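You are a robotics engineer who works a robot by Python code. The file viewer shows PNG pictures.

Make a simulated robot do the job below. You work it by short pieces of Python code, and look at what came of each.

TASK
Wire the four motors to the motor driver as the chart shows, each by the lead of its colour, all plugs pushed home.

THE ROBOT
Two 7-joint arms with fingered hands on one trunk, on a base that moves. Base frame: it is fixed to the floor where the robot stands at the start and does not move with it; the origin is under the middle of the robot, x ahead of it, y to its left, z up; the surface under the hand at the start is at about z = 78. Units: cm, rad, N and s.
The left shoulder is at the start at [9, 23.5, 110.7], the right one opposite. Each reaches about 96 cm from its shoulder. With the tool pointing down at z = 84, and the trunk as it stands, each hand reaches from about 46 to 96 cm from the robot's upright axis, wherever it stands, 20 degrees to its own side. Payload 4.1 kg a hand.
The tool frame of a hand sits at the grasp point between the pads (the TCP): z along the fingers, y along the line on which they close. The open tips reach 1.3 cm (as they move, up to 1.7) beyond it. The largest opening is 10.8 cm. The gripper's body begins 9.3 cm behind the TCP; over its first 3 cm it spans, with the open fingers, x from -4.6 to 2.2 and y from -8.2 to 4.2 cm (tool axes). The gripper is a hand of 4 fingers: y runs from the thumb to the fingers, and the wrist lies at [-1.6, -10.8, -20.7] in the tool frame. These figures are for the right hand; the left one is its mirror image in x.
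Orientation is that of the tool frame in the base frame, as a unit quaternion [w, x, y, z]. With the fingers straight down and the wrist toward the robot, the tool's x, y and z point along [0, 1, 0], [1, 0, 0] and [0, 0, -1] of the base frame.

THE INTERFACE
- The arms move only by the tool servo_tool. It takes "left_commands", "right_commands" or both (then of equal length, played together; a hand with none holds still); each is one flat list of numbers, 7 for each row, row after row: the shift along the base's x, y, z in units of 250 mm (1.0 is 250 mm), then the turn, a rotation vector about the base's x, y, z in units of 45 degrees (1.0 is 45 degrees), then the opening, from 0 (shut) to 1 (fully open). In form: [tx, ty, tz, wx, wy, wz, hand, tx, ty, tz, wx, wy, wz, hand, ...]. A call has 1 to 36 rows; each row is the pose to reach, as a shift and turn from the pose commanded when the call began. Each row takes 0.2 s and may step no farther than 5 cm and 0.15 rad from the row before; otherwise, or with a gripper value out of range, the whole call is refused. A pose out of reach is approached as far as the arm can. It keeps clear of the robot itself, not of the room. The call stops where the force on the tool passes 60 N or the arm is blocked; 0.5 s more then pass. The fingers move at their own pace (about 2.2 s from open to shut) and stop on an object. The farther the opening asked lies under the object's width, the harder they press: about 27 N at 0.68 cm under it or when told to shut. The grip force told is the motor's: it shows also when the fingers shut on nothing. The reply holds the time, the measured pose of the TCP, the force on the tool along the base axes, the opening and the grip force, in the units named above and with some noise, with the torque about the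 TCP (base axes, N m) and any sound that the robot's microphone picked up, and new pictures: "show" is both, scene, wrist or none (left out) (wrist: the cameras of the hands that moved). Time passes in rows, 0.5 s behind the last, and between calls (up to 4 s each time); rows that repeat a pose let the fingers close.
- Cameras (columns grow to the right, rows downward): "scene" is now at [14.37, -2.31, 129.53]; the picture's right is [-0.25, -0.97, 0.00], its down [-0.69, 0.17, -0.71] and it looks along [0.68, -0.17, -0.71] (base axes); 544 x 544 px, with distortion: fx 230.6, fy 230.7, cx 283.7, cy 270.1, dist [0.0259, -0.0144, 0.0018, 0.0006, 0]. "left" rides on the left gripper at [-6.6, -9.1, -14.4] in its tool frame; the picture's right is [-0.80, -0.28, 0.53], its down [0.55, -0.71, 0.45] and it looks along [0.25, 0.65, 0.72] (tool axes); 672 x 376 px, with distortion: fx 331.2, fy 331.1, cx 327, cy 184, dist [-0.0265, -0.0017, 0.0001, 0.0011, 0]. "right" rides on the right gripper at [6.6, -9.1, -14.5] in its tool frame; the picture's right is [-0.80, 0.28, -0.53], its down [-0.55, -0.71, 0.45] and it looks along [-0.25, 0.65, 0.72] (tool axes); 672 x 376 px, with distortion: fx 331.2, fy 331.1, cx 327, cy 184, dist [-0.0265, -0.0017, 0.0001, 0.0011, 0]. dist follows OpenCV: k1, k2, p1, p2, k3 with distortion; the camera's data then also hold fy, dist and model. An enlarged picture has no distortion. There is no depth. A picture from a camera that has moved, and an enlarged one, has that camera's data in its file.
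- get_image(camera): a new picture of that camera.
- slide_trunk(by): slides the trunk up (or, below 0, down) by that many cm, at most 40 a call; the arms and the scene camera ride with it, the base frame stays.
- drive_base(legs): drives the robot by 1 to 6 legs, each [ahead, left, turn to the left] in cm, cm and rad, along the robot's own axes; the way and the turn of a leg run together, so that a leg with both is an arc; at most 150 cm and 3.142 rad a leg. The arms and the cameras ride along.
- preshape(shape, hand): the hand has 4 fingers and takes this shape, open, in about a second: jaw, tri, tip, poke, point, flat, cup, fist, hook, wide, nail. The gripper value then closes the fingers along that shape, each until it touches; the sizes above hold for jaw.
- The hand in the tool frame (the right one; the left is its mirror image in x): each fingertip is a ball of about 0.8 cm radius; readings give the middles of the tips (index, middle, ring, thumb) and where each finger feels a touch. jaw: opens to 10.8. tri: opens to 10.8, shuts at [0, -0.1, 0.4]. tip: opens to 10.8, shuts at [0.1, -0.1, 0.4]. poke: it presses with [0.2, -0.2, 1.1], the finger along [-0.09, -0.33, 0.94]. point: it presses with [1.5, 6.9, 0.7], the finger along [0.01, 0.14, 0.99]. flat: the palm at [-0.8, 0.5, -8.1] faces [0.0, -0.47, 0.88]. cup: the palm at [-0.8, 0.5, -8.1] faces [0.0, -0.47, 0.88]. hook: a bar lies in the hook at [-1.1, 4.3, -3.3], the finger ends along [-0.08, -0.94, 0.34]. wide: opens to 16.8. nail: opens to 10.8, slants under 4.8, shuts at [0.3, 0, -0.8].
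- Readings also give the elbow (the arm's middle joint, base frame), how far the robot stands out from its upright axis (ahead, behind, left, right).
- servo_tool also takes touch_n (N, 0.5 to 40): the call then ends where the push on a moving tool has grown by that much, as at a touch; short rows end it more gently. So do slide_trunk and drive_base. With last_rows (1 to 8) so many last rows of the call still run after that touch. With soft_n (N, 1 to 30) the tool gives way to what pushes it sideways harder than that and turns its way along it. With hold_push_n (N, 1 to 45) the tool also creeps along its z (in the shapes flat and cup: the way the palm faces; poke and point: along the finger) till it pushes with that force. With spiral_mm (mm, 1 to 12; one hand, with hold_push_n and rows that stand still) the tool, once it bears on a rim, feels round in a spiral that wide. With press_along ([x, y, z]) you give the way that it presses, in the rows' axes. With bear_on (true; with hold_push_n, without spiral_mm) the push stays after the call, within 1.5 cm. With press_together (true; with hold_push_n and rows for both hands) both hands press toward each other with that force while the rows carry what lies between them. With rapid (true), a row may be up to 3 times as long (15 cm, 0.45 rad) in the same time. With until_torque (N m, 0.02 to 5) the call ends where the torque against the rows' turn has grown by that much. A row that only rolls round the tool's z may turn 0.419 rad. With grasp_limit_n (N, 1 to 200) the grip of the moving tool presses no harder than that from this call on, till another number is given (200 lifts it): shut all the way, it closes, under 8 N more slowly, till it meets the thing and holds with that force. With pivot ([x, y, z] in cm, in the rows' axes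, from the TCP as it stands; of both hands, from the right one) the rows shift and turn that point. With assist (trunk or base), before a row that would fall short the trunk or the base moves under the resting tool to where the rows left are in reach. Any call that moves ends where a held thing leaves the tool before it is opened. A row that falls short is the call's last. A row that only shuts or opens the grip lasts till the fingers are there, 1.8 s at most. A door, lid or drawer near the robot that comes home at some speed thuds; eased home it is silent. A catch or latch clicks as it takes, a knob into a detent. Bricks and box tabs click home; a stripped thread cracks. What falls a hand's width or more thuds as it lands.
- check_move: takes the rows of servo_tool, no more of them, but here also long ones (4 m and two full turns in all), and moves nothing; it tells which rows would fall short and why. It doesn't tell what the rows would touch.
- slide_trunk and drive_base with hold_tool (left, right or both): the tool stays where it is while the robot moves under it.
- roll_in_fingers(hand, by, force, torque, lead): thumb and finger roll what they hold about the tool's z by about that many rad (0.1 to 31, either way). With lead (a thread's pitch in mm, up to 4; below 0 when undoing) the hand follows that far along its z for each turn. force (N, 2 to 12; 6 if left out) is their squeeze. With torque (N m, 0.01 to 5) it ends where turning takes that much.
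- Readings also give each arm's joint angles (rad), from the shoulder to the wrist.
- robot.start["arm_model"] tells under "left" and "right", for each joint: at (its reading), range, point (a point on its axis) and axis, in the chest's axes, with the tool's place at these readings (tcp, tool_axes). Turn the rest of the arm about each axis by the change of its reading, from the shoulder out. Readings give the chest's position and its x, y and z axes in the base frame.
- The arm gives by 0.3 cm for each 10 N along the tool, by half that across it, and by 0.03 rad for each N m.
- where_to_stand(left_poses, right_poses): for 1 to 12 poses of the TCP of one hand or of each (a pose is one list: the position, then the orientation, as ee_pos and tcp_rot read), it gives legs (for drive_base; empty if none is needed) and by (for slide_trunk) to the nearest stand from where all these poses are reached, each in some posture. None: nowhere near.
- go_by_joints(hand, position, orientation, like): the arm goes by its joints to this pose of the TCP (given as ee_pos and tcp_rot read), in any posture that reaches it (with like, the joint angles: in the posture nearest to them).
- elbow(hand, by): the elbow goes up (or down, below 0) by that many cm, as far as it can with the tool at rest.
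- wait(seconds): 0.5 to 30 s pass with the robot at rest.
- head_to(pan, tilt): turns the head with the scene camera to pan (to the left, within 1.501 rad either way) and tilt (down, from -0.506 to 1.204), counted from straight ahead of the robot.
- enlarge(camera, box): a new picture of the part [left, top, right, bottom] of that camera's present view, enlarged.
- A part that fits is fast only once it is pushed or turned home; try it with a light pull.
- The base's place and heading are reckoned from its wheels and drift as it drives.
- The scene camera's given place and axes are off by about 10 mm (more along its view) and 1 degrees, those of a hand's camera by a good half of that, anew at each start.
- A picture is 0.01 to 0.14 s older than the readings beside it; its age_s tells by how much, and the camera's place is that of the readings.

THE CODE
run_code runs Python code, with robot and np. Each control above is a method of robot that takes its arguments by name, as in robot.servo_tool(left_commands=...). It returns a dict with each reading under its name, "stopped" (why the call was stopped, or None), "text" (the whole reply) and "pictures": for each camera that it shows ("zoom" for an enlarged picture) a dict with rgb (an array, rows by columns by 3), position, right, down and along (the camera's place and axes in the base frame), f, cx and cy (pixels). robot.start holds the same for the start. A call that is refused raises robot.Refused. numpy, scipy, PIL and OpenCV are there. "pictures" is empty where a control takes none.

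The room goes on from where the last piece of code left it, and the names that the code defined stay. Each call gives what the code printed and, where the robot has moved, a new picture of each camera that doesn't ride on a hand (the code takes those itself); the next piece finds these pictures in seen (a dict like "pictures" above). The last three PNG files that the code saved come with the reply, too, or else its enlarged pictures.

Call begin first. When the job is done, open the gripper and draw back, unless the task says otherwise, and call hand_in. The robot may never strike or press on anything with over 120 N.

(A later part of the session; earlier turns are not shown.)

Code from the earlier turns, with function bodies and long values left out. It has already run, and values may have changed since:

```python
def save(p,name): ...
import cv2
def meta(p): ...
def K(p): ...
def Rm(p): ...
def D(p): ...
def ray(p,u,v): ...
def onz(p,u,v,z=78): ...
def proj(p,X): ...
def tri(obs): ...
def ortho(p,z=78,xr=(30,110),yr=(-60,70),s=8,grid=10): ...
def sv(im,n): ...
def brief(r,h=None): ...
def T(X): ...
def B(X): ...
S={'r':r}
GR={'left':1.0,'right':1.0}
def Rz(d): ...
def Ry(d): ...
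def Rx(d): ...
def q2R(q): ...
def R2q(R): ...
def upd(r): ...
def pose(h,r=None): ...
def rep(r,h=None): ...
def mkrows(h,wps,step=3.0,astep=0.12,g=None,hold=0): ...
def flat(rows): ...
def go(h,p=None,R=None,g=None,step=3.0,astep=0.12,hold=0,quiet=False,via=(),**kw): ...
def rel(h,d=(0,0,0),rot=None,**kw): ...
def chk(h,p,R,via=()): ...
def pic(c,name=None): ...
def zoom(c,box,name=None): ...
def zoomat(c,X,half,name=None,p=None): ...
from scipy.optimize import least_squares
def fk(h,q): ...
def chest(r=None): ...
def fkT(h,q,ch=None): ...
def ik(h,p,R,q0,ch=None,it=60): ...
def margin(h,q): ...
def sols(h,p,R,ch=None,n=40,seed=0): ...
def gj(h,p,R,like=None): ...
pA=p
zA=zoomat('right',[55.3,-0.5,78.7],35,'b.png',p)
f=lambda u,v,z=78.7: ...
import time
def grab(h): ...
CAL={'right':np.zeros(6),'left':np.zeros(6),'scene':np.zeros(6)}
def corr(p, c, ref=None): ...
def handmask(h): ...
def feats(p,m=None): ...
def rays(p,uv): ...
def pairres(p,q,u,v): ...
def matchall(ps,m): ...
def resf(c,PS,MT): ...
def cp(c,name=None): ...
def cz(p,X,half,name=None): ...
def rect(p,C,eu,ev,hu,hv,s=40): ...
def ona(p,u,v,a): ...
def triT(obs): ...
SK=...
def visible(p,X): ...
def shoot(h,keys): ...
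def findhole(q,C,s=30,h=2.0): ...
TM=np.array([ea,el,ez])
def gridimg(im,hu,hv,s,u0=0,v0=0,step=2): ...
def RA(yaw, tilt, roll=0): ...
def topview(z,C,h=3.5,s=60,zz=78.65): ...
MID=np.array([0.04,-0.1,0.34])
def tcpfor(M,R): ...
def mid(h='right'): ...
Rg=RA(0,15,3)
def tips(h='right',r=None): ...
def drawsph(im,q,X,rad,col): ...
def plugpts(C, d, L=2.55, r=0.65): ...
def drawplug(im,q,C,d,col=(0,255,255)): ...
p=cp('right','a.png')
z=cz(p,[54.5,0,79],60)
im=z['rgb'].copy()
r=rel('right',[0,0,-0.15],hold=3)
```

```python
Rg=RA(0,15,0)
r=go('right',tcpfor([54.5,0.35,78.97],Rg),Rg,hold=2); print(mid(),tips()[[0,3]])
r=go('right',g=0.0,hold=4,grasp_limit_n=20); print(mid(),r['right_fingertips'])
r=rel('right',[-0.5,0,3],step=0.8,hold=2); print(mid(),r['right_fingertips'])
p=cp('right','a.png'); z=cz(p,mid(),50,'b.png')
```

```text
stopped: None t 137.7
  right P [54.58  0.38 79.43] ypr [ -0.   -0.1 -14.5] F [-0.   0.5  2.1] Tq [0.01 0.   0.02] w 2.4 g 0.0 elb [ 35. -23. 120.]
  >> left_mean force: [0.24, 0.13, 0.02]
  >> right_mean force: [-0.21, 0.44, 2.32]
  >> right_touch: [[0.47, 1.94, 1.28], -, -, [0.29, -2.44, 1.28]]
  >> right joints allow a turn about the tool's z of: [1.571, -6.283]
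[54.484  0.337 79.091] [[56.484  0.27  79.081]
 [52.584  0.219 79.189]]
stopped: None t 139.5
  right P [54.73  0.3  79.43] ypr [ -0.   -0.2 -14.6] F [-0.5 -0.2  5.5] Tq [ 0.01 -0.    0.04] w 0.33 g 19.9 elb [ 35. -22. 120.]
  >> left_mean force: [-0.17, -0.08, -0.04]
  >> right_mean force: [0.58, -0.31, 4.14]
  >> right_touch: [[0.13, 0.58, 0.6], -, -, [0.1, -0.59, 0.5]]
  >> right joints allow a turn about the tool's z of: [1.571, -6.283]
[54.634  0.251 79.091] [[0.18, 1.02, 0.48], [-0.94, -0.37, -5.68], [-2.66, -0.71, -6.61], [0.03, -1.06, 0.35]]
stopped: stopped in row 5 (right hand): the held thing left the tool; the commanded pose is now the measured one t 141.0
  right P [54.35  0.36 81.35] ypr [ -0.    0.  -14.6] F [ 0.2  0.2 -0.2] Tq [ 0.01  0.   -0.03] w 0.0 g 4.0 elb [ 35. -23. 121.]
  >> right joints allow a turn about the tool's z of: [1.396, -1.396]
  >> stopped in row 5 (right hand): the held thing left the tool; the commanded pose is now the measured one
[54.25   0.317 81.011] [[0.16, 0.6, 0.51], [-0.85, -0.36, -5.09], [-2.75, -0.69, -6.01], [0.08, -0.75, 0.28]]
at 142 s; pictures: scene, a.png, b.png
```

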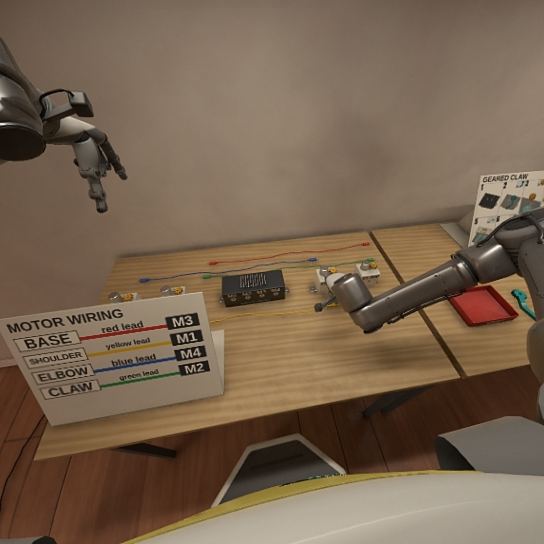

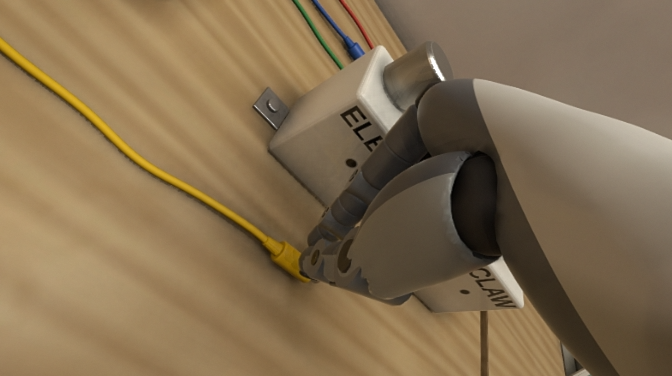

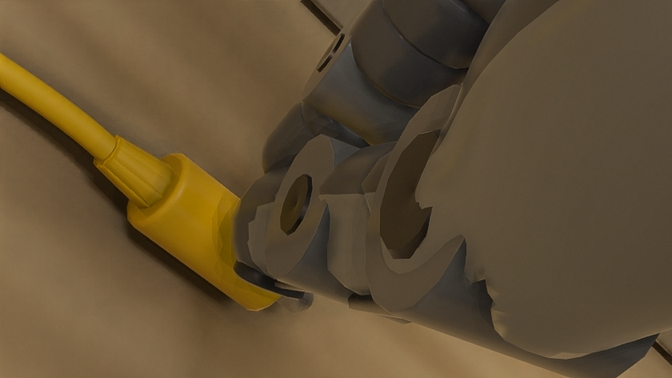

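```python
r=go('right',[50,0.5,95],RA(0,15,0),g=0.2,quiet=True,via=[([53.5,0.36,84],None)])
r=upd(robot.preshape(shape='nail',hand='right')); GR['right']=1.0
for g in (0.4,0.22,0.12,0.0,0.22):
    r=go('right',g=g,hold=3,quiet=True); print(g,r['right_gripper_width'],r['right_fingertips'])
r=go('right',[52,8,118],RA(85,0,0),quiet=True)
r=upd(robot.head_to(pan=-0.3,tilt=0.6)); ps=cp('scene')
P,R=pose('right'); z=cz(ps,P-R[:,2]*4,45)
sv(gridimg(rect(z,P-R[:,2]*4,-R[:,1],R[:,2],7,7,50),7,7,50,0,-4,1),'a.png')
```

```text
0.4 4.3 [[0.03, 2.93, -0.76], [-0.85, -0.36, -5.09], [-2.74, -0.65, -6.03], [-0.1, -3.01, -0.89]]
0.22 2.29 [[0.15, 1.93, -0.72], [-0.85, -0.36, -5.09], [-2.68, -0.74, -5.93], [0.0, -1.99, -0.9]]
0.12 1.4 [[0.31, 1.54, -0.76], [-0.85, -0.36, -5.09], [-2.76, -0.73, -6.05], [0.07, -1.56, -0.86]]
0.0 0.0 [[0.23, 0.64, -0.72], [-0.87, -0.35, -5.83], [-2.68, -0.73, -6.6], [0.28, -0.4, -0.91]]
0.22 2.49 [[0.22, 2.01, -0.7], [-0.89, -0.35, -5.1], [-2.71, -0.8, -5.95], [-0.03, -2.0, -0.91]]
at 162 s; pictures: scene, a.png
```

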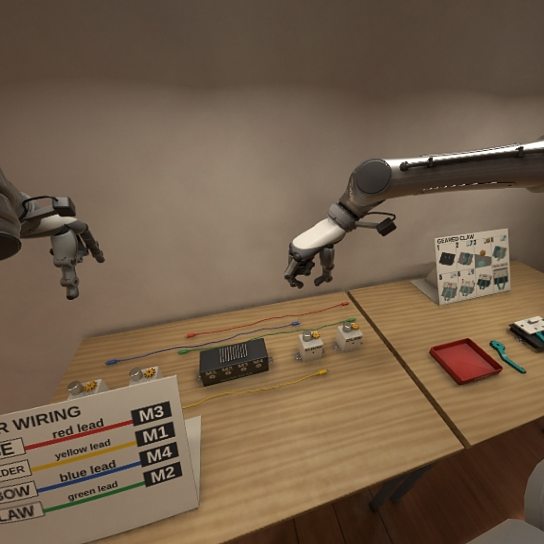

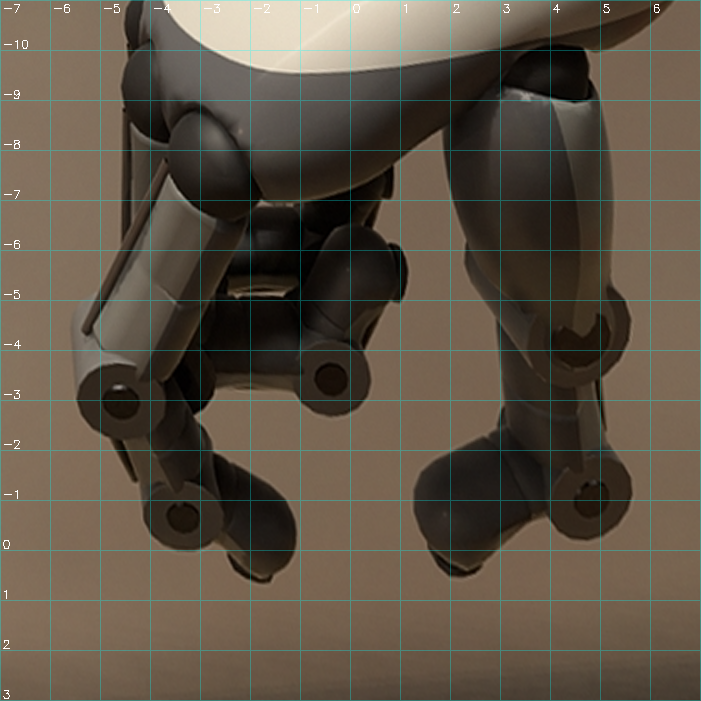

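```python
MID=np.array([0.15,0.0,-0.8])
r=go('right',tcpfor([52,0.5,88],RA(0,20,0)),RA(0,20,0),hold=2,via=[([50,4,100],RA(20,20,0))])
r=upd(robot.head_to(pan=-0.2,tilt=0.85))
p=cp('right','a.png'); z=cz(p,[54.5,0.3,78.6],45)
sv(topview(z,[54.5,0.5],zz=78.6),'c.png')
```

```text
stopped: None t 167.4
  right P [51.87  0.12 87.24] ypr [  0.3   0.1 -20.4] F [-0.1 -0.   0.6] Tq [-0.01  0.02  0.  ] w 2.49 g 0.1 elb [ 38. -21. 129.]
  >> left_mean force: [-0.01, 0.25, -0.01]
  >> right_mean force: [-0.24, -0.41, -0.27]
  >> right joints allow a turn about the tool's z of: [1.222, -1.222]
at 170 s; pictures: scene, a.png, c.png
```

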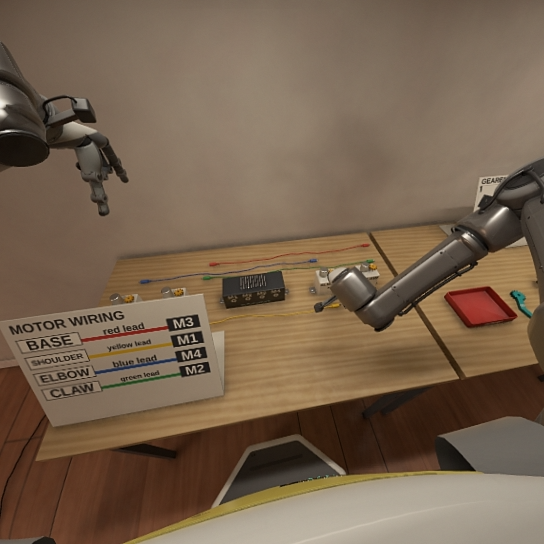

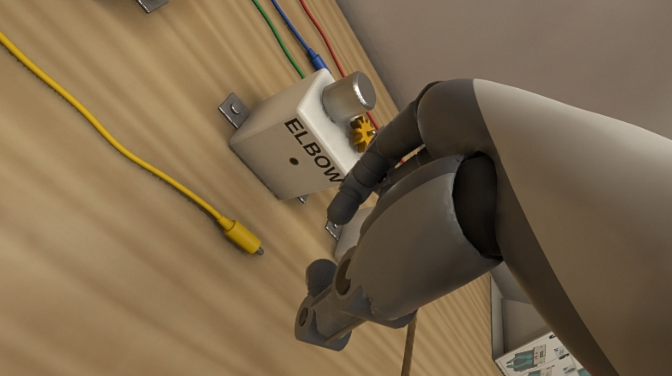

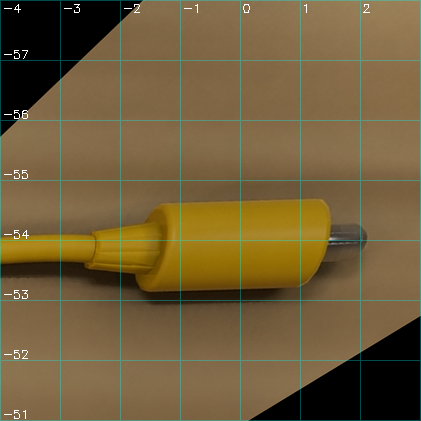

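```python
Rg=RA(2,20,0)
r=go('right',tcpfor([53.6,0.4,82],Rg),Rg,step=1.5,touch_n=4); print(mid())
r=go('right',tcpfor([53.75,0.4,78.3],Rg),Rg,step=0.4,touch_n=3); print(mid(),tips()[[0,3]])
r=upd(robot.wait(seconds=0.5)); rep(r,'right')
p=cp('right','a.png'); z=cz(p,[54,0,79],60)
im=z['rgb'].copy()
for i in (0,3): drawsph(im,z,tips()[i],0.8,(255,0,0))
drawplug(im,z,[54.0,-1.2,78.6],[0.03,-1,0]); sv(im,'b.png')
```

```text
stopped: None t 174.7
  right P [53.68 -0.21 81.51] ypr [  1.8  -0.2 -19.9] F [-0.4 -0.1 -0.2] Tq [ 0.    0.   -0.04] w 2.49 g 0.1 elb [ 39. -20. 124.]
  >> right joints allow a turn about the tool's z of: [1.396, -1.222]
[53.664  0.202 82.211]
stopped: stopped in row 10 (right hand): the force on the tool changed by as much as was asked; the commanded pose now lies on the row's line, as far along as the tool got t 177.3
  right P [53.62  0.2  78.27] ypr [  1.9   0.1 -19.8] F [-0.6 -0.7  1.3] Tq [ 0.04 -0.05  0.02] w 2.48 g 0.0 elb [ 39. -19. 122.]
  >> right_touch: [[0.32, 5.64, -3.98], -, -, -]
  >> right joints allow a turn about the tool's z of: [1.396, -1.396]
  >> stopped in row 10 (right hand): the force on the tool changed by as much as was asked; the commanded pose now lies on the row's line, as far along as the tool got
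[53.609  0.614 78.972] [[55.637  0.696 78.983]
 [51.614  0.417 79.141]]
stopped: None t 178.0
  right P [53.62  0.2  78.28] ypr [  1.8   0.3 -19.8] F [-0.4  0.9  0. ] Tq [ 0.01 -0.04  0.01] w 2.43 g 0.0 elb [ 39. -19. 122.]
  >> left_mean force: [-0.03, -0.05, 0.02]
  >> right_mean force: [-0.55, 0.69, 0.74]
  >> right_touch: [[0.5, 1.63, 0.13], -, -, -]
at 179 s; pictures: scene, a.png, b.png
```

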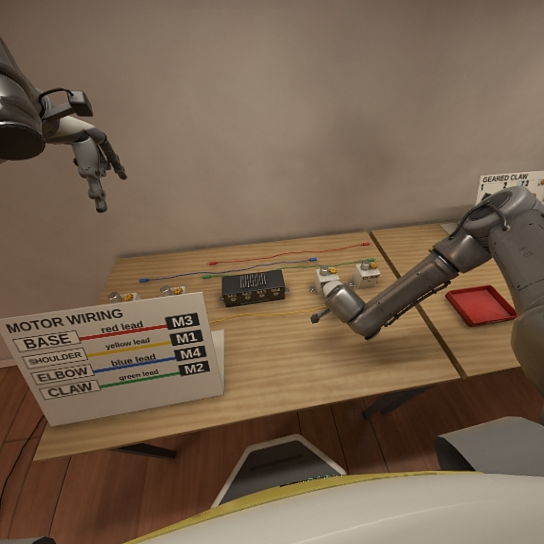

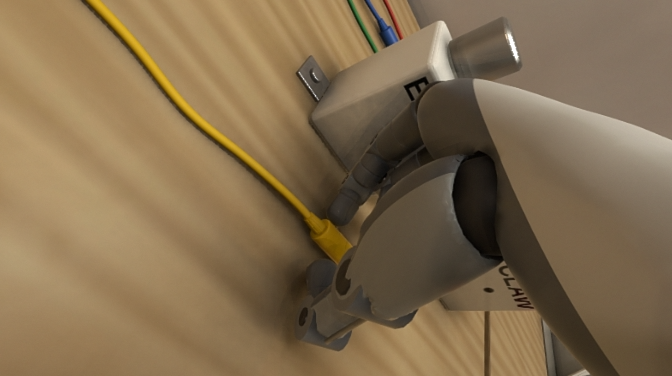

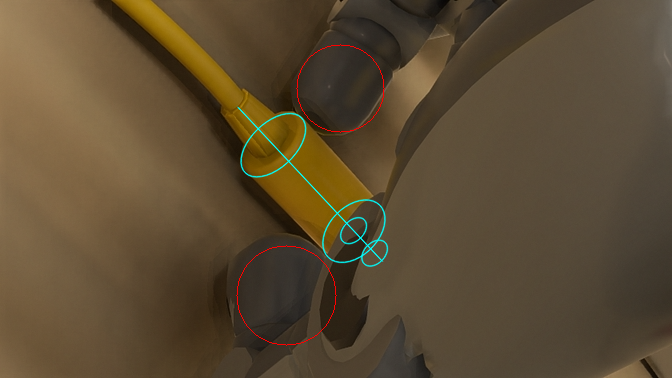

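```python
Rg=RA(2,20,2.5)
r=go('right',tcpfor([53.6,0.4,79.0],Rg),Rg,hold=1); print(mid())
r=go('right',g=0.0,hold=6,grasp_limit_n=5,hold_push_n=3,press_along=[0,0,-1]); print(mid(),r['right_fingertips'])
r=rel('right',[-0.8,0,3],step=0.8,hold=2); print(mid(),r['right_fingertips'])
p=cp('right','a.png'); z=cz(p,mid(),50,'b.png')
```

```text
stopped: None t 181.4
  right P [53.97 -0.17 78.35] ypr [  2.9  -2.3 -19.9] F [-1.2 -0.1 -0.5] Tq [0.03 0.03 0.01] w 2.44 g 0.1 elb [ 39. -20. 121.]
  >> right joints allow a turn about the tool's z of: [1.396, -6.283]
[53.918  0.245 79.051]
stopped: None t 184.5
  right P [53.96 -0.17 78.33] ypr [  2.8  -2.2 -19.8] F [ 0.7 -0.   3.7] Tq [-0.    0.01 -0.06] w 0.67 g 4.5 elb [ 38. -19. 121.]
  >> left_mean force: [-0.42, -0.03, 0.21]
  >> right_mean force: [-0.24, -0.62, 3.13]
  >> right_touch: [[0.4, 0.67, -0.57], -, -, [0.11, -0.69, -0.45]]
  >> right joints allow a turn about the tool's z of: [1.396, -6.283]
[53.911  0.24  79.031] [[0.3, 1.02, -0.65], [-0.9, -0.24, -6.15], [-2.7, -0.54, -7.0], [0.13, -1.27, -0.86]]
stopped: None t 186.0
  right P [53.02  0.   81.23] ypr [  2.8  -2.2 -19.9] F [-0.   0.3  0.5] Tq [0. 0. 0.] w 0.48 g 2.8 elb [ 38. -21. 123.]
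  >> left_mean force: [-0.06, -0.46, -0.04]
  >> right_mean force: [-0.4, 0.54, -0.18]
  >> right_touch: [[0.22, 0.55, -0.57], -, -, [0.12, -0.56, -0.6]]
  >> right joints allow a turn about the tool's z of: [1.396, -1.396]
[52.973  0.413 81.931] [[0.35, 1.08, -0.58], [-0.92, -0.4, -5.82], [-2.68, -0.6, -6.62], [0.08, -1.32, -0.86]]
at 187 s; pictures: scene, a.png, b.png
```

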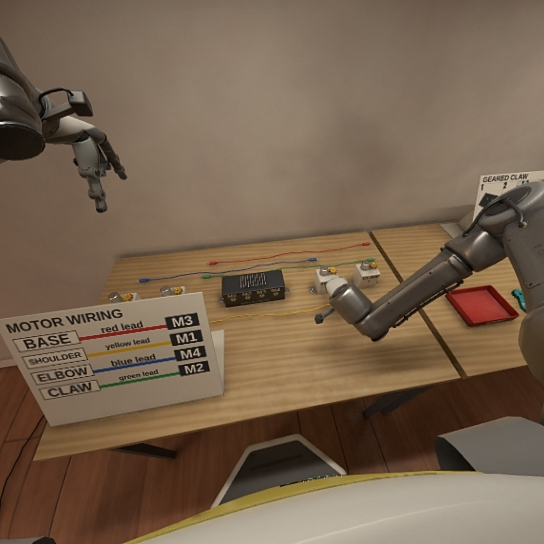

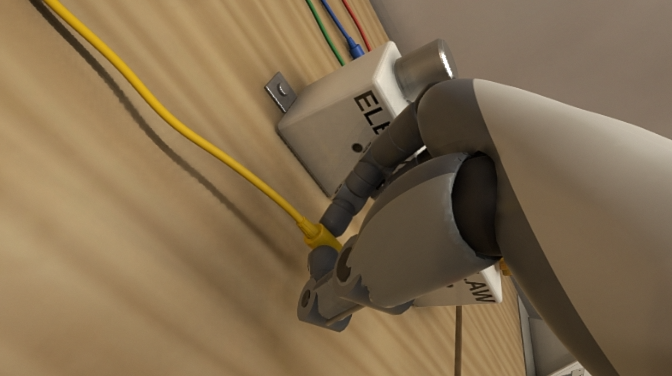

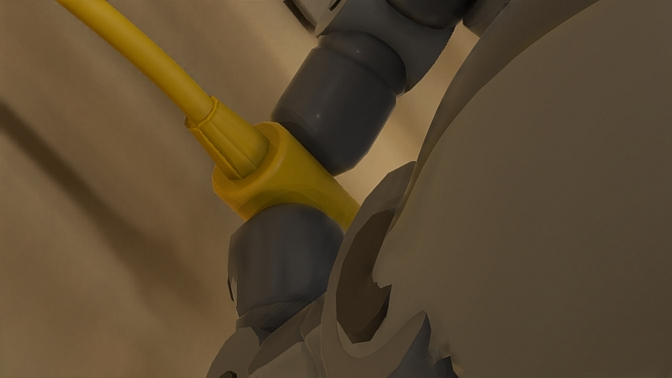

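```python
r=go('right',tcpfor([48,-6,83],RA(30,20,2)),RA(30,20,2),step=1.5,astep=0.08,hold=1); print(r['right_fingertips'])
r=go('right',hold=6,grasp_limit_n=10); print(r['right_fingertips'])
p=cp('right','a.png'); z=cz(p,mid(),50,'b.png')
ps=cp('scene'); zs=cz(ps,mid(),30,'c.png')
```

```text
stopped: None t 191.0
  right P [47.99 -6.47 82.29] ypr [ 30.6  -2.1 -20.3] F [0.  0.7 0.1] Tq [0.03 0.   0.01] w 0.47 g 3.1 elb [ 28. -29. 127.]
  >> right_touch: [[0.3, 0.6, -0.52], -, -, [0.25, -0.61, -0.55]]
  >> right joints allow a turn about the tool's z of: [1.745, -5.411]
[[0.35, 1.08, -0.58], [-0.92, -0.4, -5.82], [-2.68, -0.6, -6.62], [0.08, -1.32, -0.86]]
stopped: None t 192.7
  right P [48.15 -6.35 82.3 ] ypr [ 30.5  -2.1 -20.3] F [0.4 0.6 0.8] Tq [ 0.01  0.02 -0.02] w 0.51 g 4.6 elb [ 28. -29. 127.]
  >> left_mean force: [-0.07, 0.3, -0.13]
  >> right_mean force: [0.06, 0.23, -0.3]
  >> right_touch: [[0.31, 0.65, -0.56], -, -, [0.23, -0.65, -0.48]]
  >> right joints allow a turn about the tool's z of: [1.745, -5.411]
[[0.31, 1.1, -0.8], [-0.89, -0.3, -6.02], [-2.74, -0.57, -6.82], [0.08, -1.32, -0.86]]
at 194 s; pictures: scene, a.png, b.png, c.png
```

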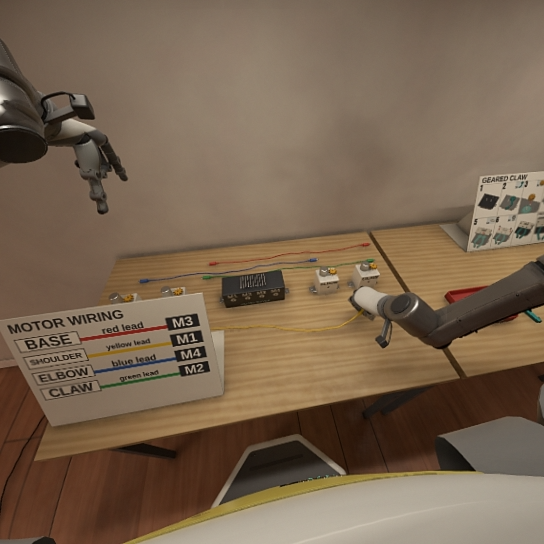

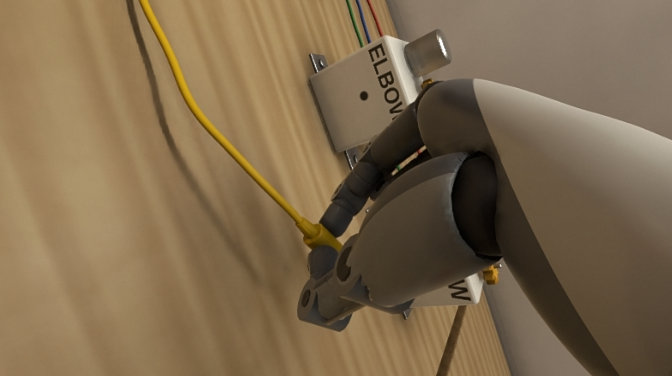

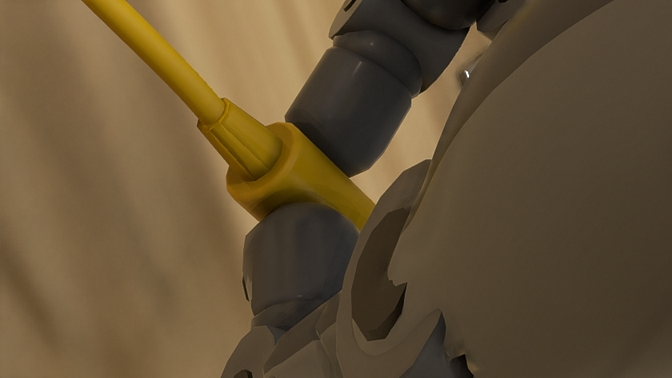

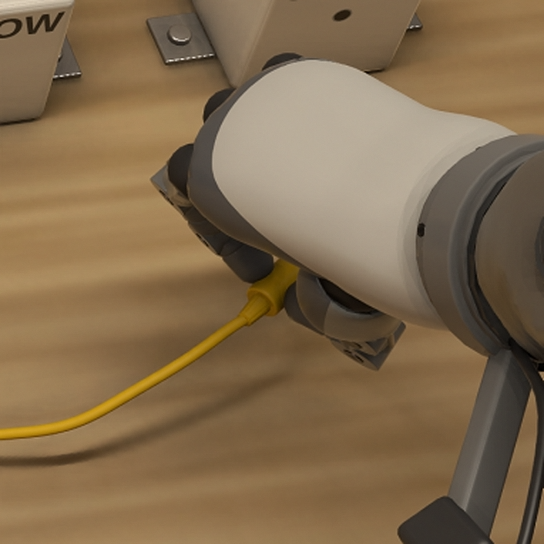

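```python
r=rel('right',[0,0,-3],step=1,hold=1,quiet=True)
for lim in (10,15,25):
    r=go('right',hold=12,grasp_limit_n=lim); print(lim,r['right_fingertips'])
p=cp('right','a.png'); z=cz(p,mid(),50,'b.png')
```

```text
stopped: None t 200.4
  right P [48.35 -6.6  79.46] ypr [ 30.6  -2.1 -20.3] F [ 0.1  0.4 -0.9] Tq [-0.02 -0.01 -0.03] w 0.46 g 4.2 elb [ 28. -29. 124.]
  >> left_mean force: [0.08, 0.07, -0.08]
  >> right_mean force: [0.07, 0.21, -0.21]
  >> right_touch: [[0.33, 0.6, -0.55], -, -, [0.05, -0.55, -0.55]]
  >> right joints allow a turn about the tool's z of: [1.745, -5.411]
10 [[0.31, 1.1, -0.8], [-0.89, -0.3, -6.02], [-2.74, -0.57, -6.82], [0.08, -1.32, -0.86]]
stopped: None t 203.3
  right P [48.35 -6.6  79.46] ypr [ 30.6  -2.1 -20.3] F [0.3 0.7 0. ] Tq [ 0.04 -0.01 -0.06] w 0.55 g 6.7 elb [ 28. -29. 124.]
  >> left_mean force: [-0.04, 0.2, -0.04]
  >> right_mean force: [0.12, 0.04, -0.05]
  >> right_touch: [[0.27, 0.56, -0.62], -, -, [0.13, -0.62, -0.51]]
  >> right joints allow a turn about the tool's z of: [1.745, -5.411]
15 [[0.31, 1.1, -0.8], [-0.82, -0.35, -6.31], [-2.8, -0.54, -7.01], [0.07, -1.16, -0.73]]
stopped: None t 206.1
  right P [48.35 -6.6  79.46] ypr [ 30.6  -2.1 -20.3] F [ 1.3 -0.4  0.1] Tq [-0.02  0.01  0.01] w 0.5 g 11.6 elb [ 28. -29. 124.]
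  >> left_mean force: [-0.03, -0.07, 0.29]
  >> right_mean force: [0.0, -0.09, -0.1]
  >> right_touch: [[0.22, 0.6, -0.52], -, -, [-0.02, -0.58, -0.38]]
  >> right joints allow a turn about the tool's z of: [1.745, -5.411]
25 [[0.38, 1.04, -0.68], [-0.88, -0.32, -6.42], [-2.8, -0.52, -7.11], [0.21, -1.19, -0.77]]
at 207 s; pictures: scene, a.png, b.png
```

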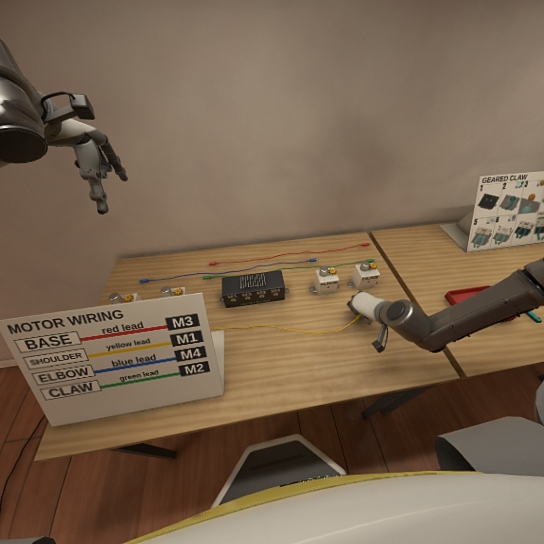

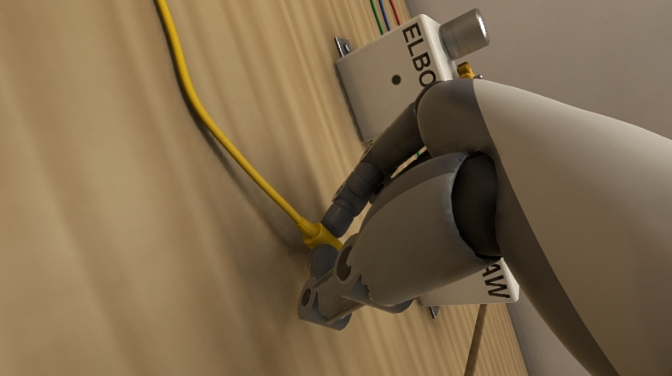

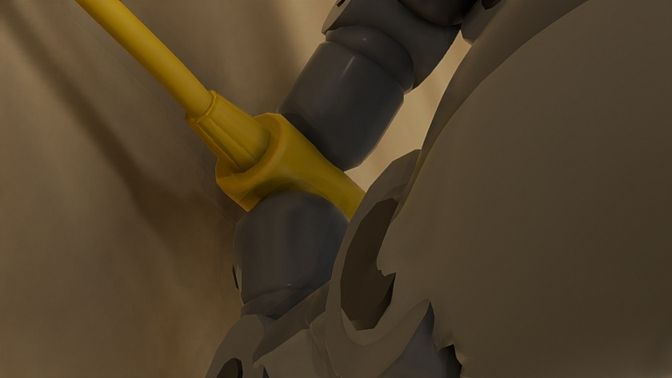

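```python
DIM=dict(L=2.6,r=0.65,rl=1.0,r1=0.45,r2=0.30,rc=0.2)
def colmask(rgb,col):
    a=cv2.GaussianBlur(rgb,(0,0),0.8).astype(np.float32)+1; R_,G_,B_=a[...,0],a[...,1],a[...,2]
    if col=='yellow': m=(B_/R_<0.33)&(G_/R_>0.55)&(R_>35)
    if col=='red': m=(G_/R_<0.5)&(R_>30)
    if col=='green': m=(G_/R_>1.15)&(G_/B_>1.2)
    if col=='blue': m=(B_/R_>1.4)&(B_/G_>1.15)
    grey=(B_/R_>0.74)&(~m)&(a.max(2)<125)
    m=cv2.morphologyEx(m.astype(np.uint8),cv2.MORPH_CLOSE,np.ones((7,7),np.uint8))
    m=cv2.morphologyEx(m,cv2.MORPH_OPEN,np.ones((3,3),np.uint8))
    grey=cv2.morphologyEx(grey.astype(np.uint8),cv2.MORPH_OPEN,np.ones((5,5),np.uint8))
    return m,grey
def circ(C,d,r,n=32):
    e1=np.cross(d,[0.01,0.02,1]); e1/=np.linalg.norm(e1); e2=np.cross(d,e1); th=np.arange(n)*2*np.pi/n
    return C+r*(np.cos(th)[:,None]*e1+np.sin(th)[:,None]*e2)
def sil(q,C,d,dm=None,grow=0,ss=3):
    dm=dm or DIM; H,W=q['rgb'].shape[:2]; im=np.zeros((H*ss,W*ss),np.uint8); L=dm['L']
    parts=[(0,dm['r']+grow,L,dm['r']+grow),(L,dm['r1']+grow,L+dm['rl'],dm['r2']+grow),(L,dm['rc']+grow,L+dm['rl']+(0.3 if grow else 1.2),dm['rc']+grow)]
    if grow: parts[0]=(-grow,dm['r']+grow,L+grow,dm['r']+grow); parts=parts[:2]
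    for s0,ra,s1,rb in parts:
        uv=proj(q,B(np.vstack([circ(C-s0*d,d,ra),circ(C-s1*d,d,rb)])))
        hull=cv2.convexHull((((uv+0.5)*ss-0.5)*16).astype(np.int32)); cv2.fillConvexPoly(im,hull,255,cv2.LINE_8,4)
    return cv2.resize(im,(W,H),interpolation=cv2.INTER_AREA).astype(np.float32)/255
def dirv(yaw,pitch): 
    y,p_=np.radians([yaw,pitch]); return np.array([np.cos(y)*np.cos(p_),np.sin(y)*np.cos(p_),np.sin(p_)])
def fitsil(qs,col,par2pose,x0,dx,prior=None,usegrey=True):
    x=np.array(x0,float); dx=np.array(dx,float); MK=[colmask(q['rgb'],col) for q in qs]
    for sg,grow in ((10,0.7),(4,0.4),(1.5,0.25)):
        C,d,dm=par2pose(x); W=[]
        for q,(m,gr) in zip(qs,MK):
            w=sil(q,C,d,dm,grow,1)>0.5
            if usegrey: w&=cv2.dilate(gr,np.ones((7,7),np.uint8))==0
            W.append(w.astype(np.float32))
        def res(y):
            xx=x+y*dx; C,d,dm=par2pose(xx); out=[]
            for q,(m,gr),w in zip(qs,MK,W):
                e=cv2.GaussianBlur((sil(q,C,d,dm)-m)*w,(0,0),sg)[::2,::2]; out.append(e[w[::2,::2]>0])
            if prior: out.append(np.array(prior(xx)))
            return np.concatenate(out)
        def jac(y):
            return np.stack([(res(y+e*0.5)-res(y-e*0.5)) for e in np.eye(len(y))],1)
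        o=least_squares(res,np.zeros(len(x)),jac=jac,max_nfev=8,method='lm'); x=x+o.x*dx
    return x,float(np.sqrt(np.sum(o.fun**2)))
def overlay(q,C,d,dm=None):
    im=q['rgb'].copy(); dm=dm or DIM; L=dm['L']
    for c in (circ(C,d,dm['r']),circ(C-L*d,d,dm['r']),circ(C-(L+dm['rl'])*d,d,dm['r2']),circ(C+0.73*d,d,0.27),np.array([C+d,C-(L+dm['rl'])*d])):
        cv2.polylines(im,[(proj(q,B(c))*16).astype(np.int32)],True,(0,255,255),1,cv2.LINE_AA,4)
    cs,_=cv2.findContours((sil(q,C,d,dm)>0.5).astype(np.uint8),cv2.RETR_EXTERNAL,cv2.CHAIN_APPROX_NONE); cv2.drawContours(im,cs,-1,(255,0,255),1)
    return im
zAc=corr(zA,CAL['right'],pA)
def p2(x): return np.array([x[0],x[1],78.6]),dirv(x[2],0),dict(L=x[3],r=x[4],rl=x[5],r1=x[6],r2=x[7],rc=0.2)
t0=time.time()
x,e=fitsil([zAc],'yellow',p2,[54.7,-1.2,-90,2.6,0.65,1.0,0.45,0.3],[.03,.03,1,.03,.02,.05,.02,.02],usegrey=False); print(x,e,time.time()-t0)
sv(overlay(zAc,*p2(x)),'a.png')
m,g=colmask(z['rgb'],'yellow'); sv(np.dstack([m*255,m*0,g*255]),'b.png')
```

```text
[ 54.719  -1.245 -91.411   2.566   0.676   1.102   0.446   0.261] 18.94220178007034 2.2119810581207275
at 207 s; pictures: a.png, b.png
```

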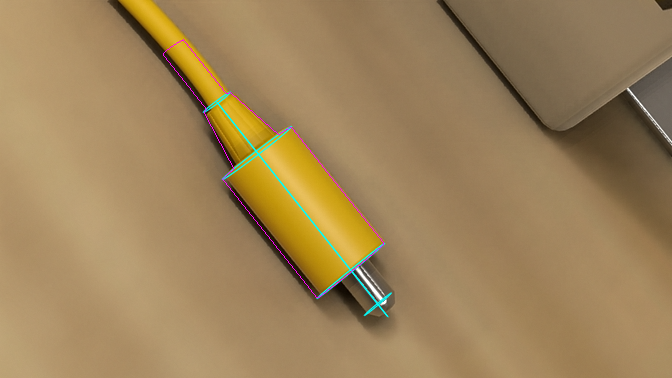

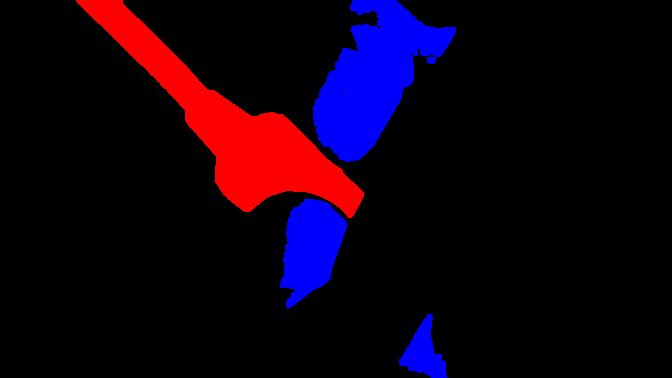

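```python
DIM=dict(L=2.55,r=0.66,rl=1.05,r1=0.45,r2=0.28,rc=0.2)
r=go('right',tcpfor([46,-22,86],RA(0,20,2)),RA(0,20,2),step=1.5,astep=0.08,via=[(tcpfor([47,-9,83],RA(25,20,2)),RA(25,20,2))])
pl_=cp('left','a.png')
r=go('right',tcpfor([42,-27,108],RA(0,10,2)),RA(0,10,2),step=1.5,hold=1)
p=cp('right','b.png'); z=cz(p,mid(),50,'c.png')
```

```text
stopped: None t 212.0
  right P [ 45.85 -22.27  85.21] ypr [  0.9  -1.7 -19.8] F [-0.  -0.1 -0.2] Tq [0.02 0.01 0.  ] w 0.49 g 10.6 elb [ 21. -33. 131.]
  >> right_touch: [[0.2, 0.6, -0.55], -, -, [0.0, -0.65, -0.47]]
  >> right joints allow a turn about the tool's z of: [1.745, -5.76]
stopped: None t 216.5
  right P [ 42.08 -27.51 107.34] ypr [  0.4  -2.1 -10.2] F [-0.3 -0.1 -0.2] Tq [ 0.   -0.01 -0.03] w 0.45 g 10.8 elb [  1. -31. 144.]
  >> right_touch: [[0.18, 0.63, -0.57], -, -, [-0.07, -0.57, -0.36]]
  >> right joints allow a turn about the tool's z of: [1.92, -0.175]
at 217 s; pictures: scene, a.png, b.png, c.png
```

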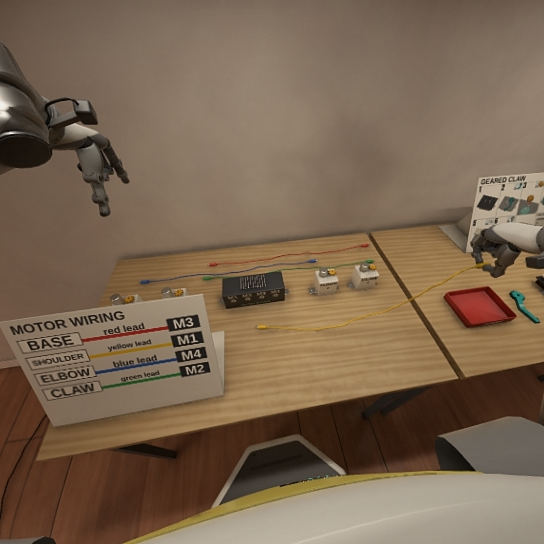

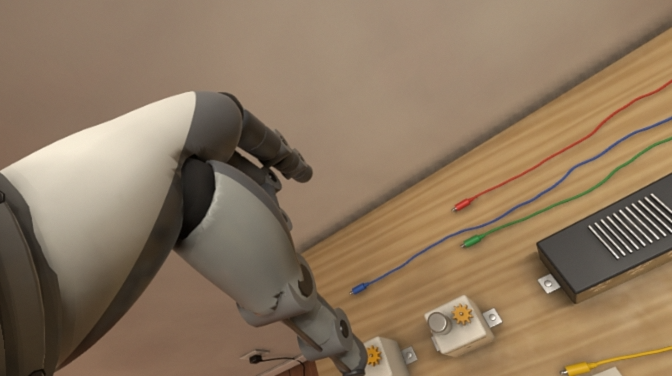

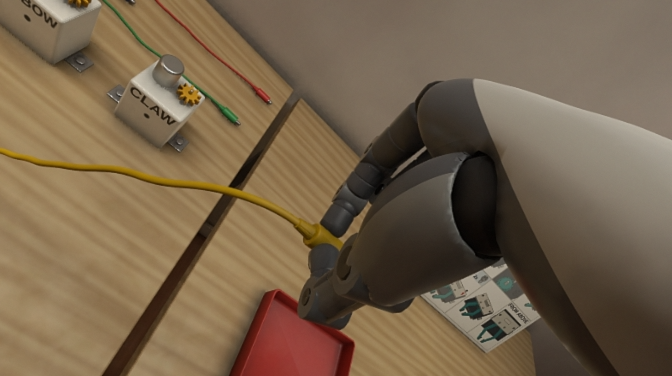

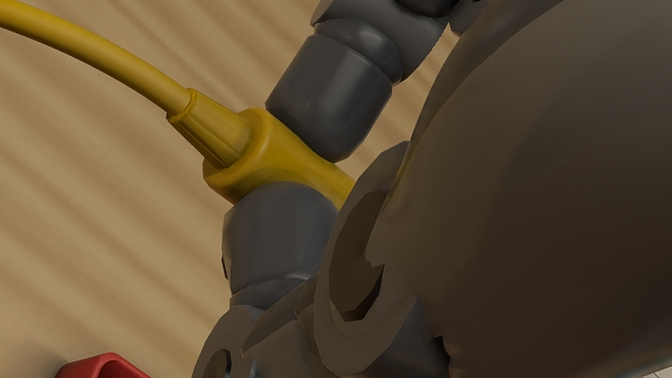

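```python
r=go('right',tcpfor([38,5,90],RA(75,20,2)),RA(75,20,2),step=1.5,astep=0.08,via=[(tcpfor([38,-14,98],RA(30,20,2)),RA(30,20,2))])
print(r['right_joint angles'])
p=cp('right','a.png'); z=cz(p,mid(),40,'b.png')
```

```text
stopped: None t 225.1
  right P [38.52  5.19 89.19] ypr [ 75.4  -1.9 -19.9] F [-0.5 -0.2  0. ] Tq [ 0.03  0.01 -0.01] w 0.53 g 11.1 elb [ 27. -30. 130.]
  >> right_touch: [[0.24, 0.52, -0.46], -, -, [-0.16, -0.65, -0.3]]
  >> right joints allow a turn about the tool's z of: [2.967, -4.887]
[1.114, 1.395, -2.19, 2.316, -0.672, -0.464, 1.264]
at 226 s; pictures: scene, a.png, b.png
```

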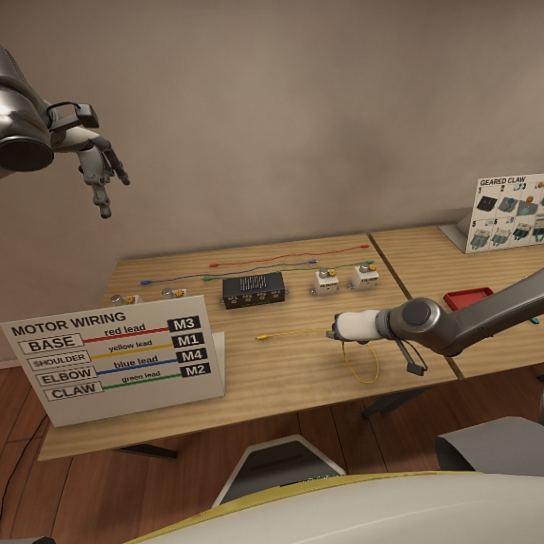

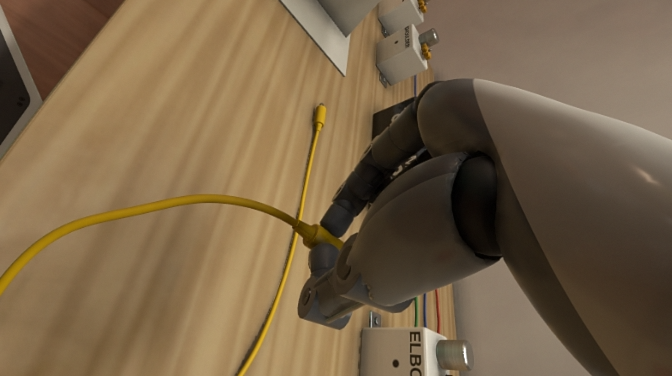

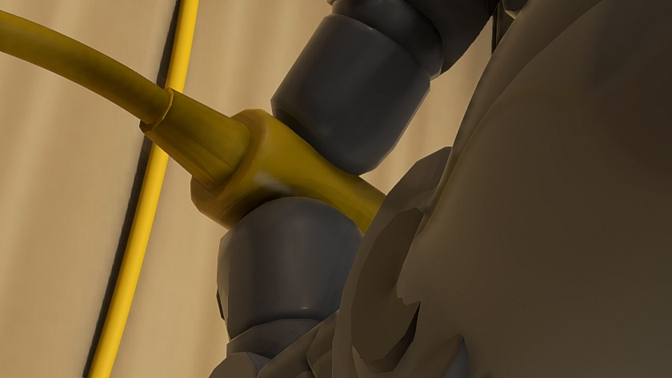

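```python
def fitheld(z,col,ign,h='right',sgn=-1,x0=None,name='a.png'):
    # x: axis point near pinch (tool x,y,z), yaw, pitch of the axis in tool frame, front distance
    P,R=pose(h)
    def p2(x):
        d=np.array([sgn*np.cos(np.radians(x[4]))*np.cos(np.radians(x[3])),np.sin(np.radians(x[3])),np.sin(np.radians(x[4]))])
        return P+R@(np.array([0.15,x[1],x[2]])+d*x[0]),R@d,DIM
    m,_=colmask(z['rgb'],col); gr=np.zeros_like(m)
    for pl_ in ign: cv2.fillPoly(gr,[np.array(pl_,np.int32)],1)
    global colmask_
    old=globals()['colmask']; globals()['colmask']=lambda rgb,c:(m,gr)
    try: x,e=fitsil([z],col,p2,x0 or [1.8,0,-0.45,0,15],[.03,.02,.02,1,1],prior=lambda x:[x[1]/0.06,x[3]/2.0,(x[2]+0.45)/0.15])
    finally: globals()['colmask']=old
    C,d,_=p2(x); im=overlay(z,C,d); 
    for pl_ in ign: cv2.polylines(im,[np.array(pl_,np.int32)],True,(255,0,0),1)
    sv(cv2.resize(im,None,fx=1.6,fy=1.6),name)
    print('fit',x,'err',round(e,1),'tip',C+d,'yaw',np.degrees(np.arctan2(d[1],d[0])).round(1),'pitch',np.degrees(np.arcsin(d[2])).round(1))
    return R.T@(C-P),R.T@d
ign=[[(222,228),(262,192),(330,190),(368,222),(388,190),(450,150),(450,377),(215,377)],[(275,112),(360,172),(340,185),(270,125)],[(130,135),(175,150),(160,260),(100,260)],[(150,0),(210,0),(200,85),(150,70)]]
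Ct,dt=fitheld(z,'yellow',ign)
```

```text
fit [ 1.496  0.044 -0.067 -0.107  3.257] err 10.5 tip [40.679  4.645 89.917] yaw -15.3 pitch 16.6
at 226 s; pictures: a.png
```

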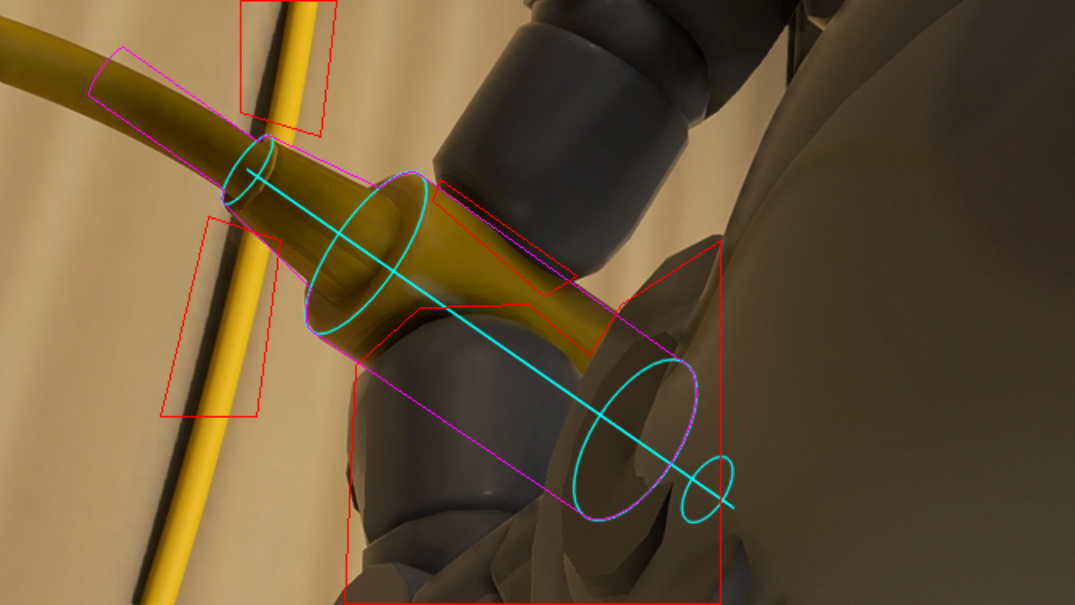

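```python
Rg=RA(90,5,2)
r=go('right',tcpfor([50.5,33.5,83],Rg),Rg,step=1.5,astep=0.08,via=[(tcpfor([44,20,86],RA(85,10,2)),RA(85,10,2))])
print(r['right_joint angles'])
p=cp('right','a.png')
```

```text
stopped: None t 233.7
  right P [50.45 33.54 82.06] ypr [90.3 -2.2 -5. ] F [ 0.2 -0.   0.2] Tq [ 0.04 -0.01 -0.05] w 0.46 g 11.6 elb [ 46.  -4. 124.]
  >> right_touch: [[0.11, 0.53, -0.4], -, -, [-0.09, -0.66, -0.3]]
  >> right joints allow a turn about the tool's z of: [2.793, -3.491]
[1.374, 0.538, -2.122, 1.667, -0.038, -0.087, 1.276]
at 234 s; pictures: scene, a.png
```

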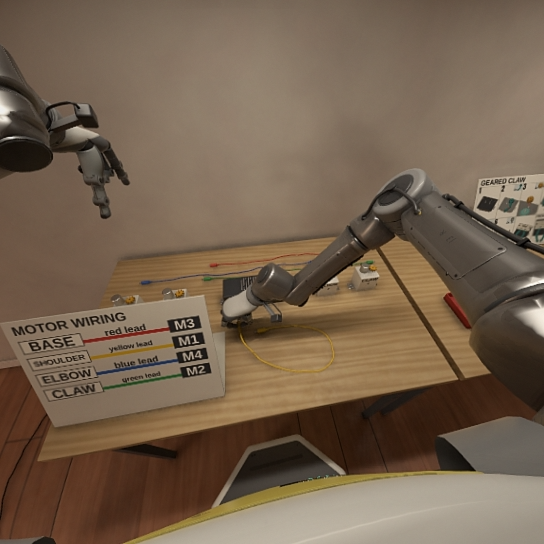

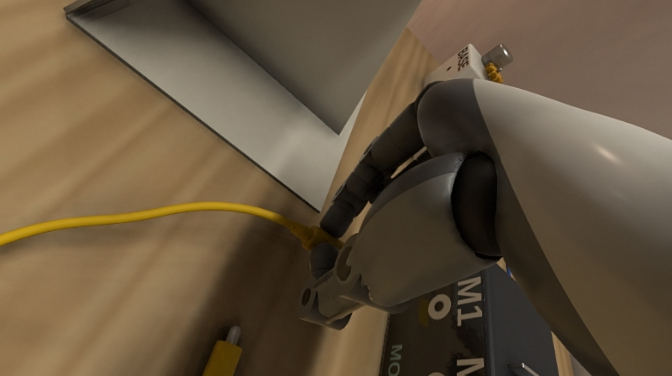

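```python
print('tail tip',T(onz(p,235,327,78.6)))
r=go('right',tcpfor([52.5,34.3,80.5],Rg),Rg,step=1.0,quiet=True)
r=go('right',tcpfor([52.5,34.3,78.6],Rg),Rg,step=0.3,touch_n=2.5); print(mid())
r=go('right',g=0.22,hold=3)
r=rel('right',[0,0,3],step=1,quiet=True)
Rg=RA(90,25,2)
r=go('right',tcpfor([53.5,34.5,85.5],Rg),Rg,step=1.5,astep=0.08,hold=1)
p=cp('right','a.png'); z=cz(p,[52.5,34.3,78.6],50,'b.png')
```

```text
tail tip [49.049 28.949 78.6  ]
stopped: stopped in row 7 (right hand): the force on the tool changed by as much as was asked; the commanded pose now lies on the row's line, as far along as the tool got t 241.7
  right P [52.79 34.27 78.42] ypr [90.2 -1.7 -4.9] F [0.2 0.2 0.5] Tq [0.01 0.02 0.  ] w 0.52 g 13.8 elb [ 45.  -2. 121.]
  >> right_touch: [[0.31, 0.63, -0.41], -, -, [0.28, -0.65, -0.27]]
  >> right joints allow a turn about the tool's z of: [2.967, -3.665]
  >> stopped in row 7 (right hand): the force on the tool changed by as much as was asked; the commanded pose now lies on the row's line, as far along as the tool got
[52.571 34.248 79.204]
stopped: None t 243.8
  right P [52.84 34.24 78.45] ypr [89.8 -1.6 -4.9] F [-0.8 -0.8 -0.7] Tq [-0.02  0.   -0.01] w 2.55 g 0.1 elb [ 45.  -2. 121.]
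  >> left_mean force: [0.29, 0.03, 0.25]
  >> right_mean force: [-0.01, 0.08, 0.25]
  >> right joints allow a turn about the tool's z of: [2.967, -3.665]
stopped: None t 246.5
  right P [54.09 34.44 84.84] ypr [ 90.9  -1.9 -24.8] F [0.3 0.1 0. ] Tq [ 0.01 -0.03 -0.03] w 2.55 g 0.0 elb [ 46.  -5. 124.]
  >> right joints allow a turn about the tool's z of: [2.793, -2.618]
at 247 s; pictures: scene, a.png, b.png
```

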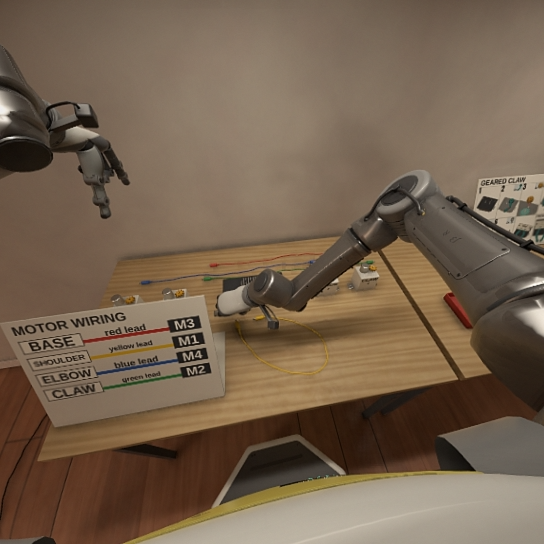

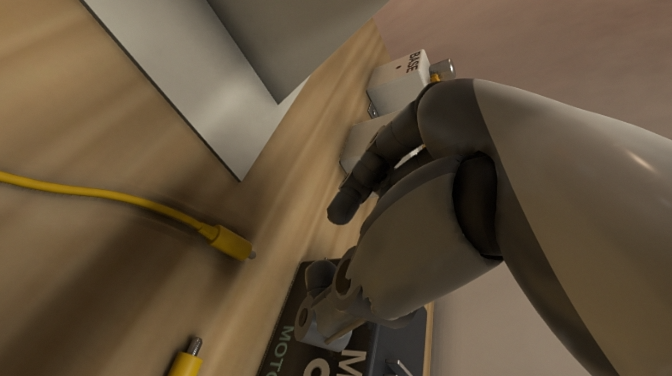

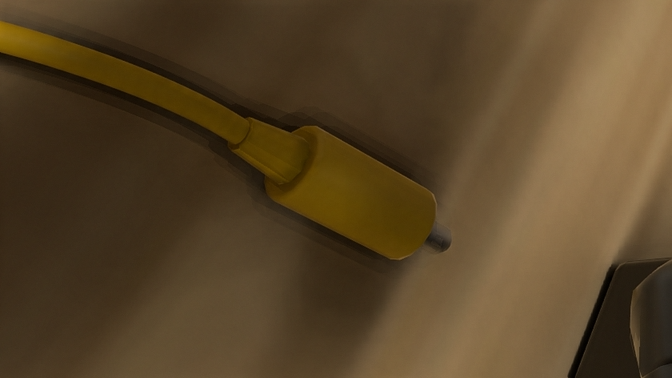

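```python
def fitlying(z,col,x0,name='b.png',freez=False,zz=78.6):
    def p2(x): return np.array([x[0],x[1],x[3] if freez else zz]),dirv(x[2],0),DIM
    x,e=fitsil([z],col,p2,list(x0)+([zz] if freez else []),[.03,.03,1]+([.03] if freez else []),usegrey=False)
    C,d,_=p2(x); print('lying',x,'err',round(e,1))
    if name: sv(overlay(z,C,d),name)
    return C,d,x[2]
C,d,yw=fitlying(z,'yellow',[54,34.2,0],freez=True); C,d,yw=fitlying(z,'yellow',[54,34.2,0])
def campred(h,M,R):
    # picture geometry if the pinch stood at M with orientation R
    p0=CAMREF[h]; P=tcpfor(M,R); q=dict(p0['p']); q['position']=B(P+R@p0['t']); A=TM.T@R@p0['R']; q['right'],q['down'],q['along']=A.T; return q
P_,R_=pose('right'); CAMREF={'right':dict(p=p,t=R_.T@(T(p['position'])-P_),R=R_.T@TM@Rm(p).T)}
print(CAMREF['right']['t'])
for M in ([57,31,89],[60,33,91],[59,28,90],[56,27,86],[56,30,83],[58,35,92],[56.5,34.9,82.3]):
    print(M,[proj(campred('right',M,Rg),B(SK[k]))[0].round(0) for k in ('M1','M2','M3')])
```

```text
lying [53.588 34.362 12.914 79.102] err 11.3
lying [53.938 34.655 12.673] err 12.9
[  6.478  -9.007 -13.896]
[57, 31, 89] [array([283., 227.]), array([257., 285.]), array([223., 365.])]
[60, 33, 91] [array([226., 225.]), array([188., 289.]), array([138., 378.])]
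[59, 28, 90] [array([273., 182.]), array([246., 230.]), array([213., 296.])]
[56, 27, 86] [array([337., 190.]), array([321., 240.]), array([300., 306.])]
[56, 30, 83] [array([365., 214.]), array([349., 276.]), array([329., 364.])]
[58, 35, 92] [array([221., 268.]), array([183., 338.]), array([134., 433.])]
[56.5, 34.9, 82.3] [array([356., 272.]), array([335., 362.]), array([306., 496.])]
at 247 s; pictures: b.png
```

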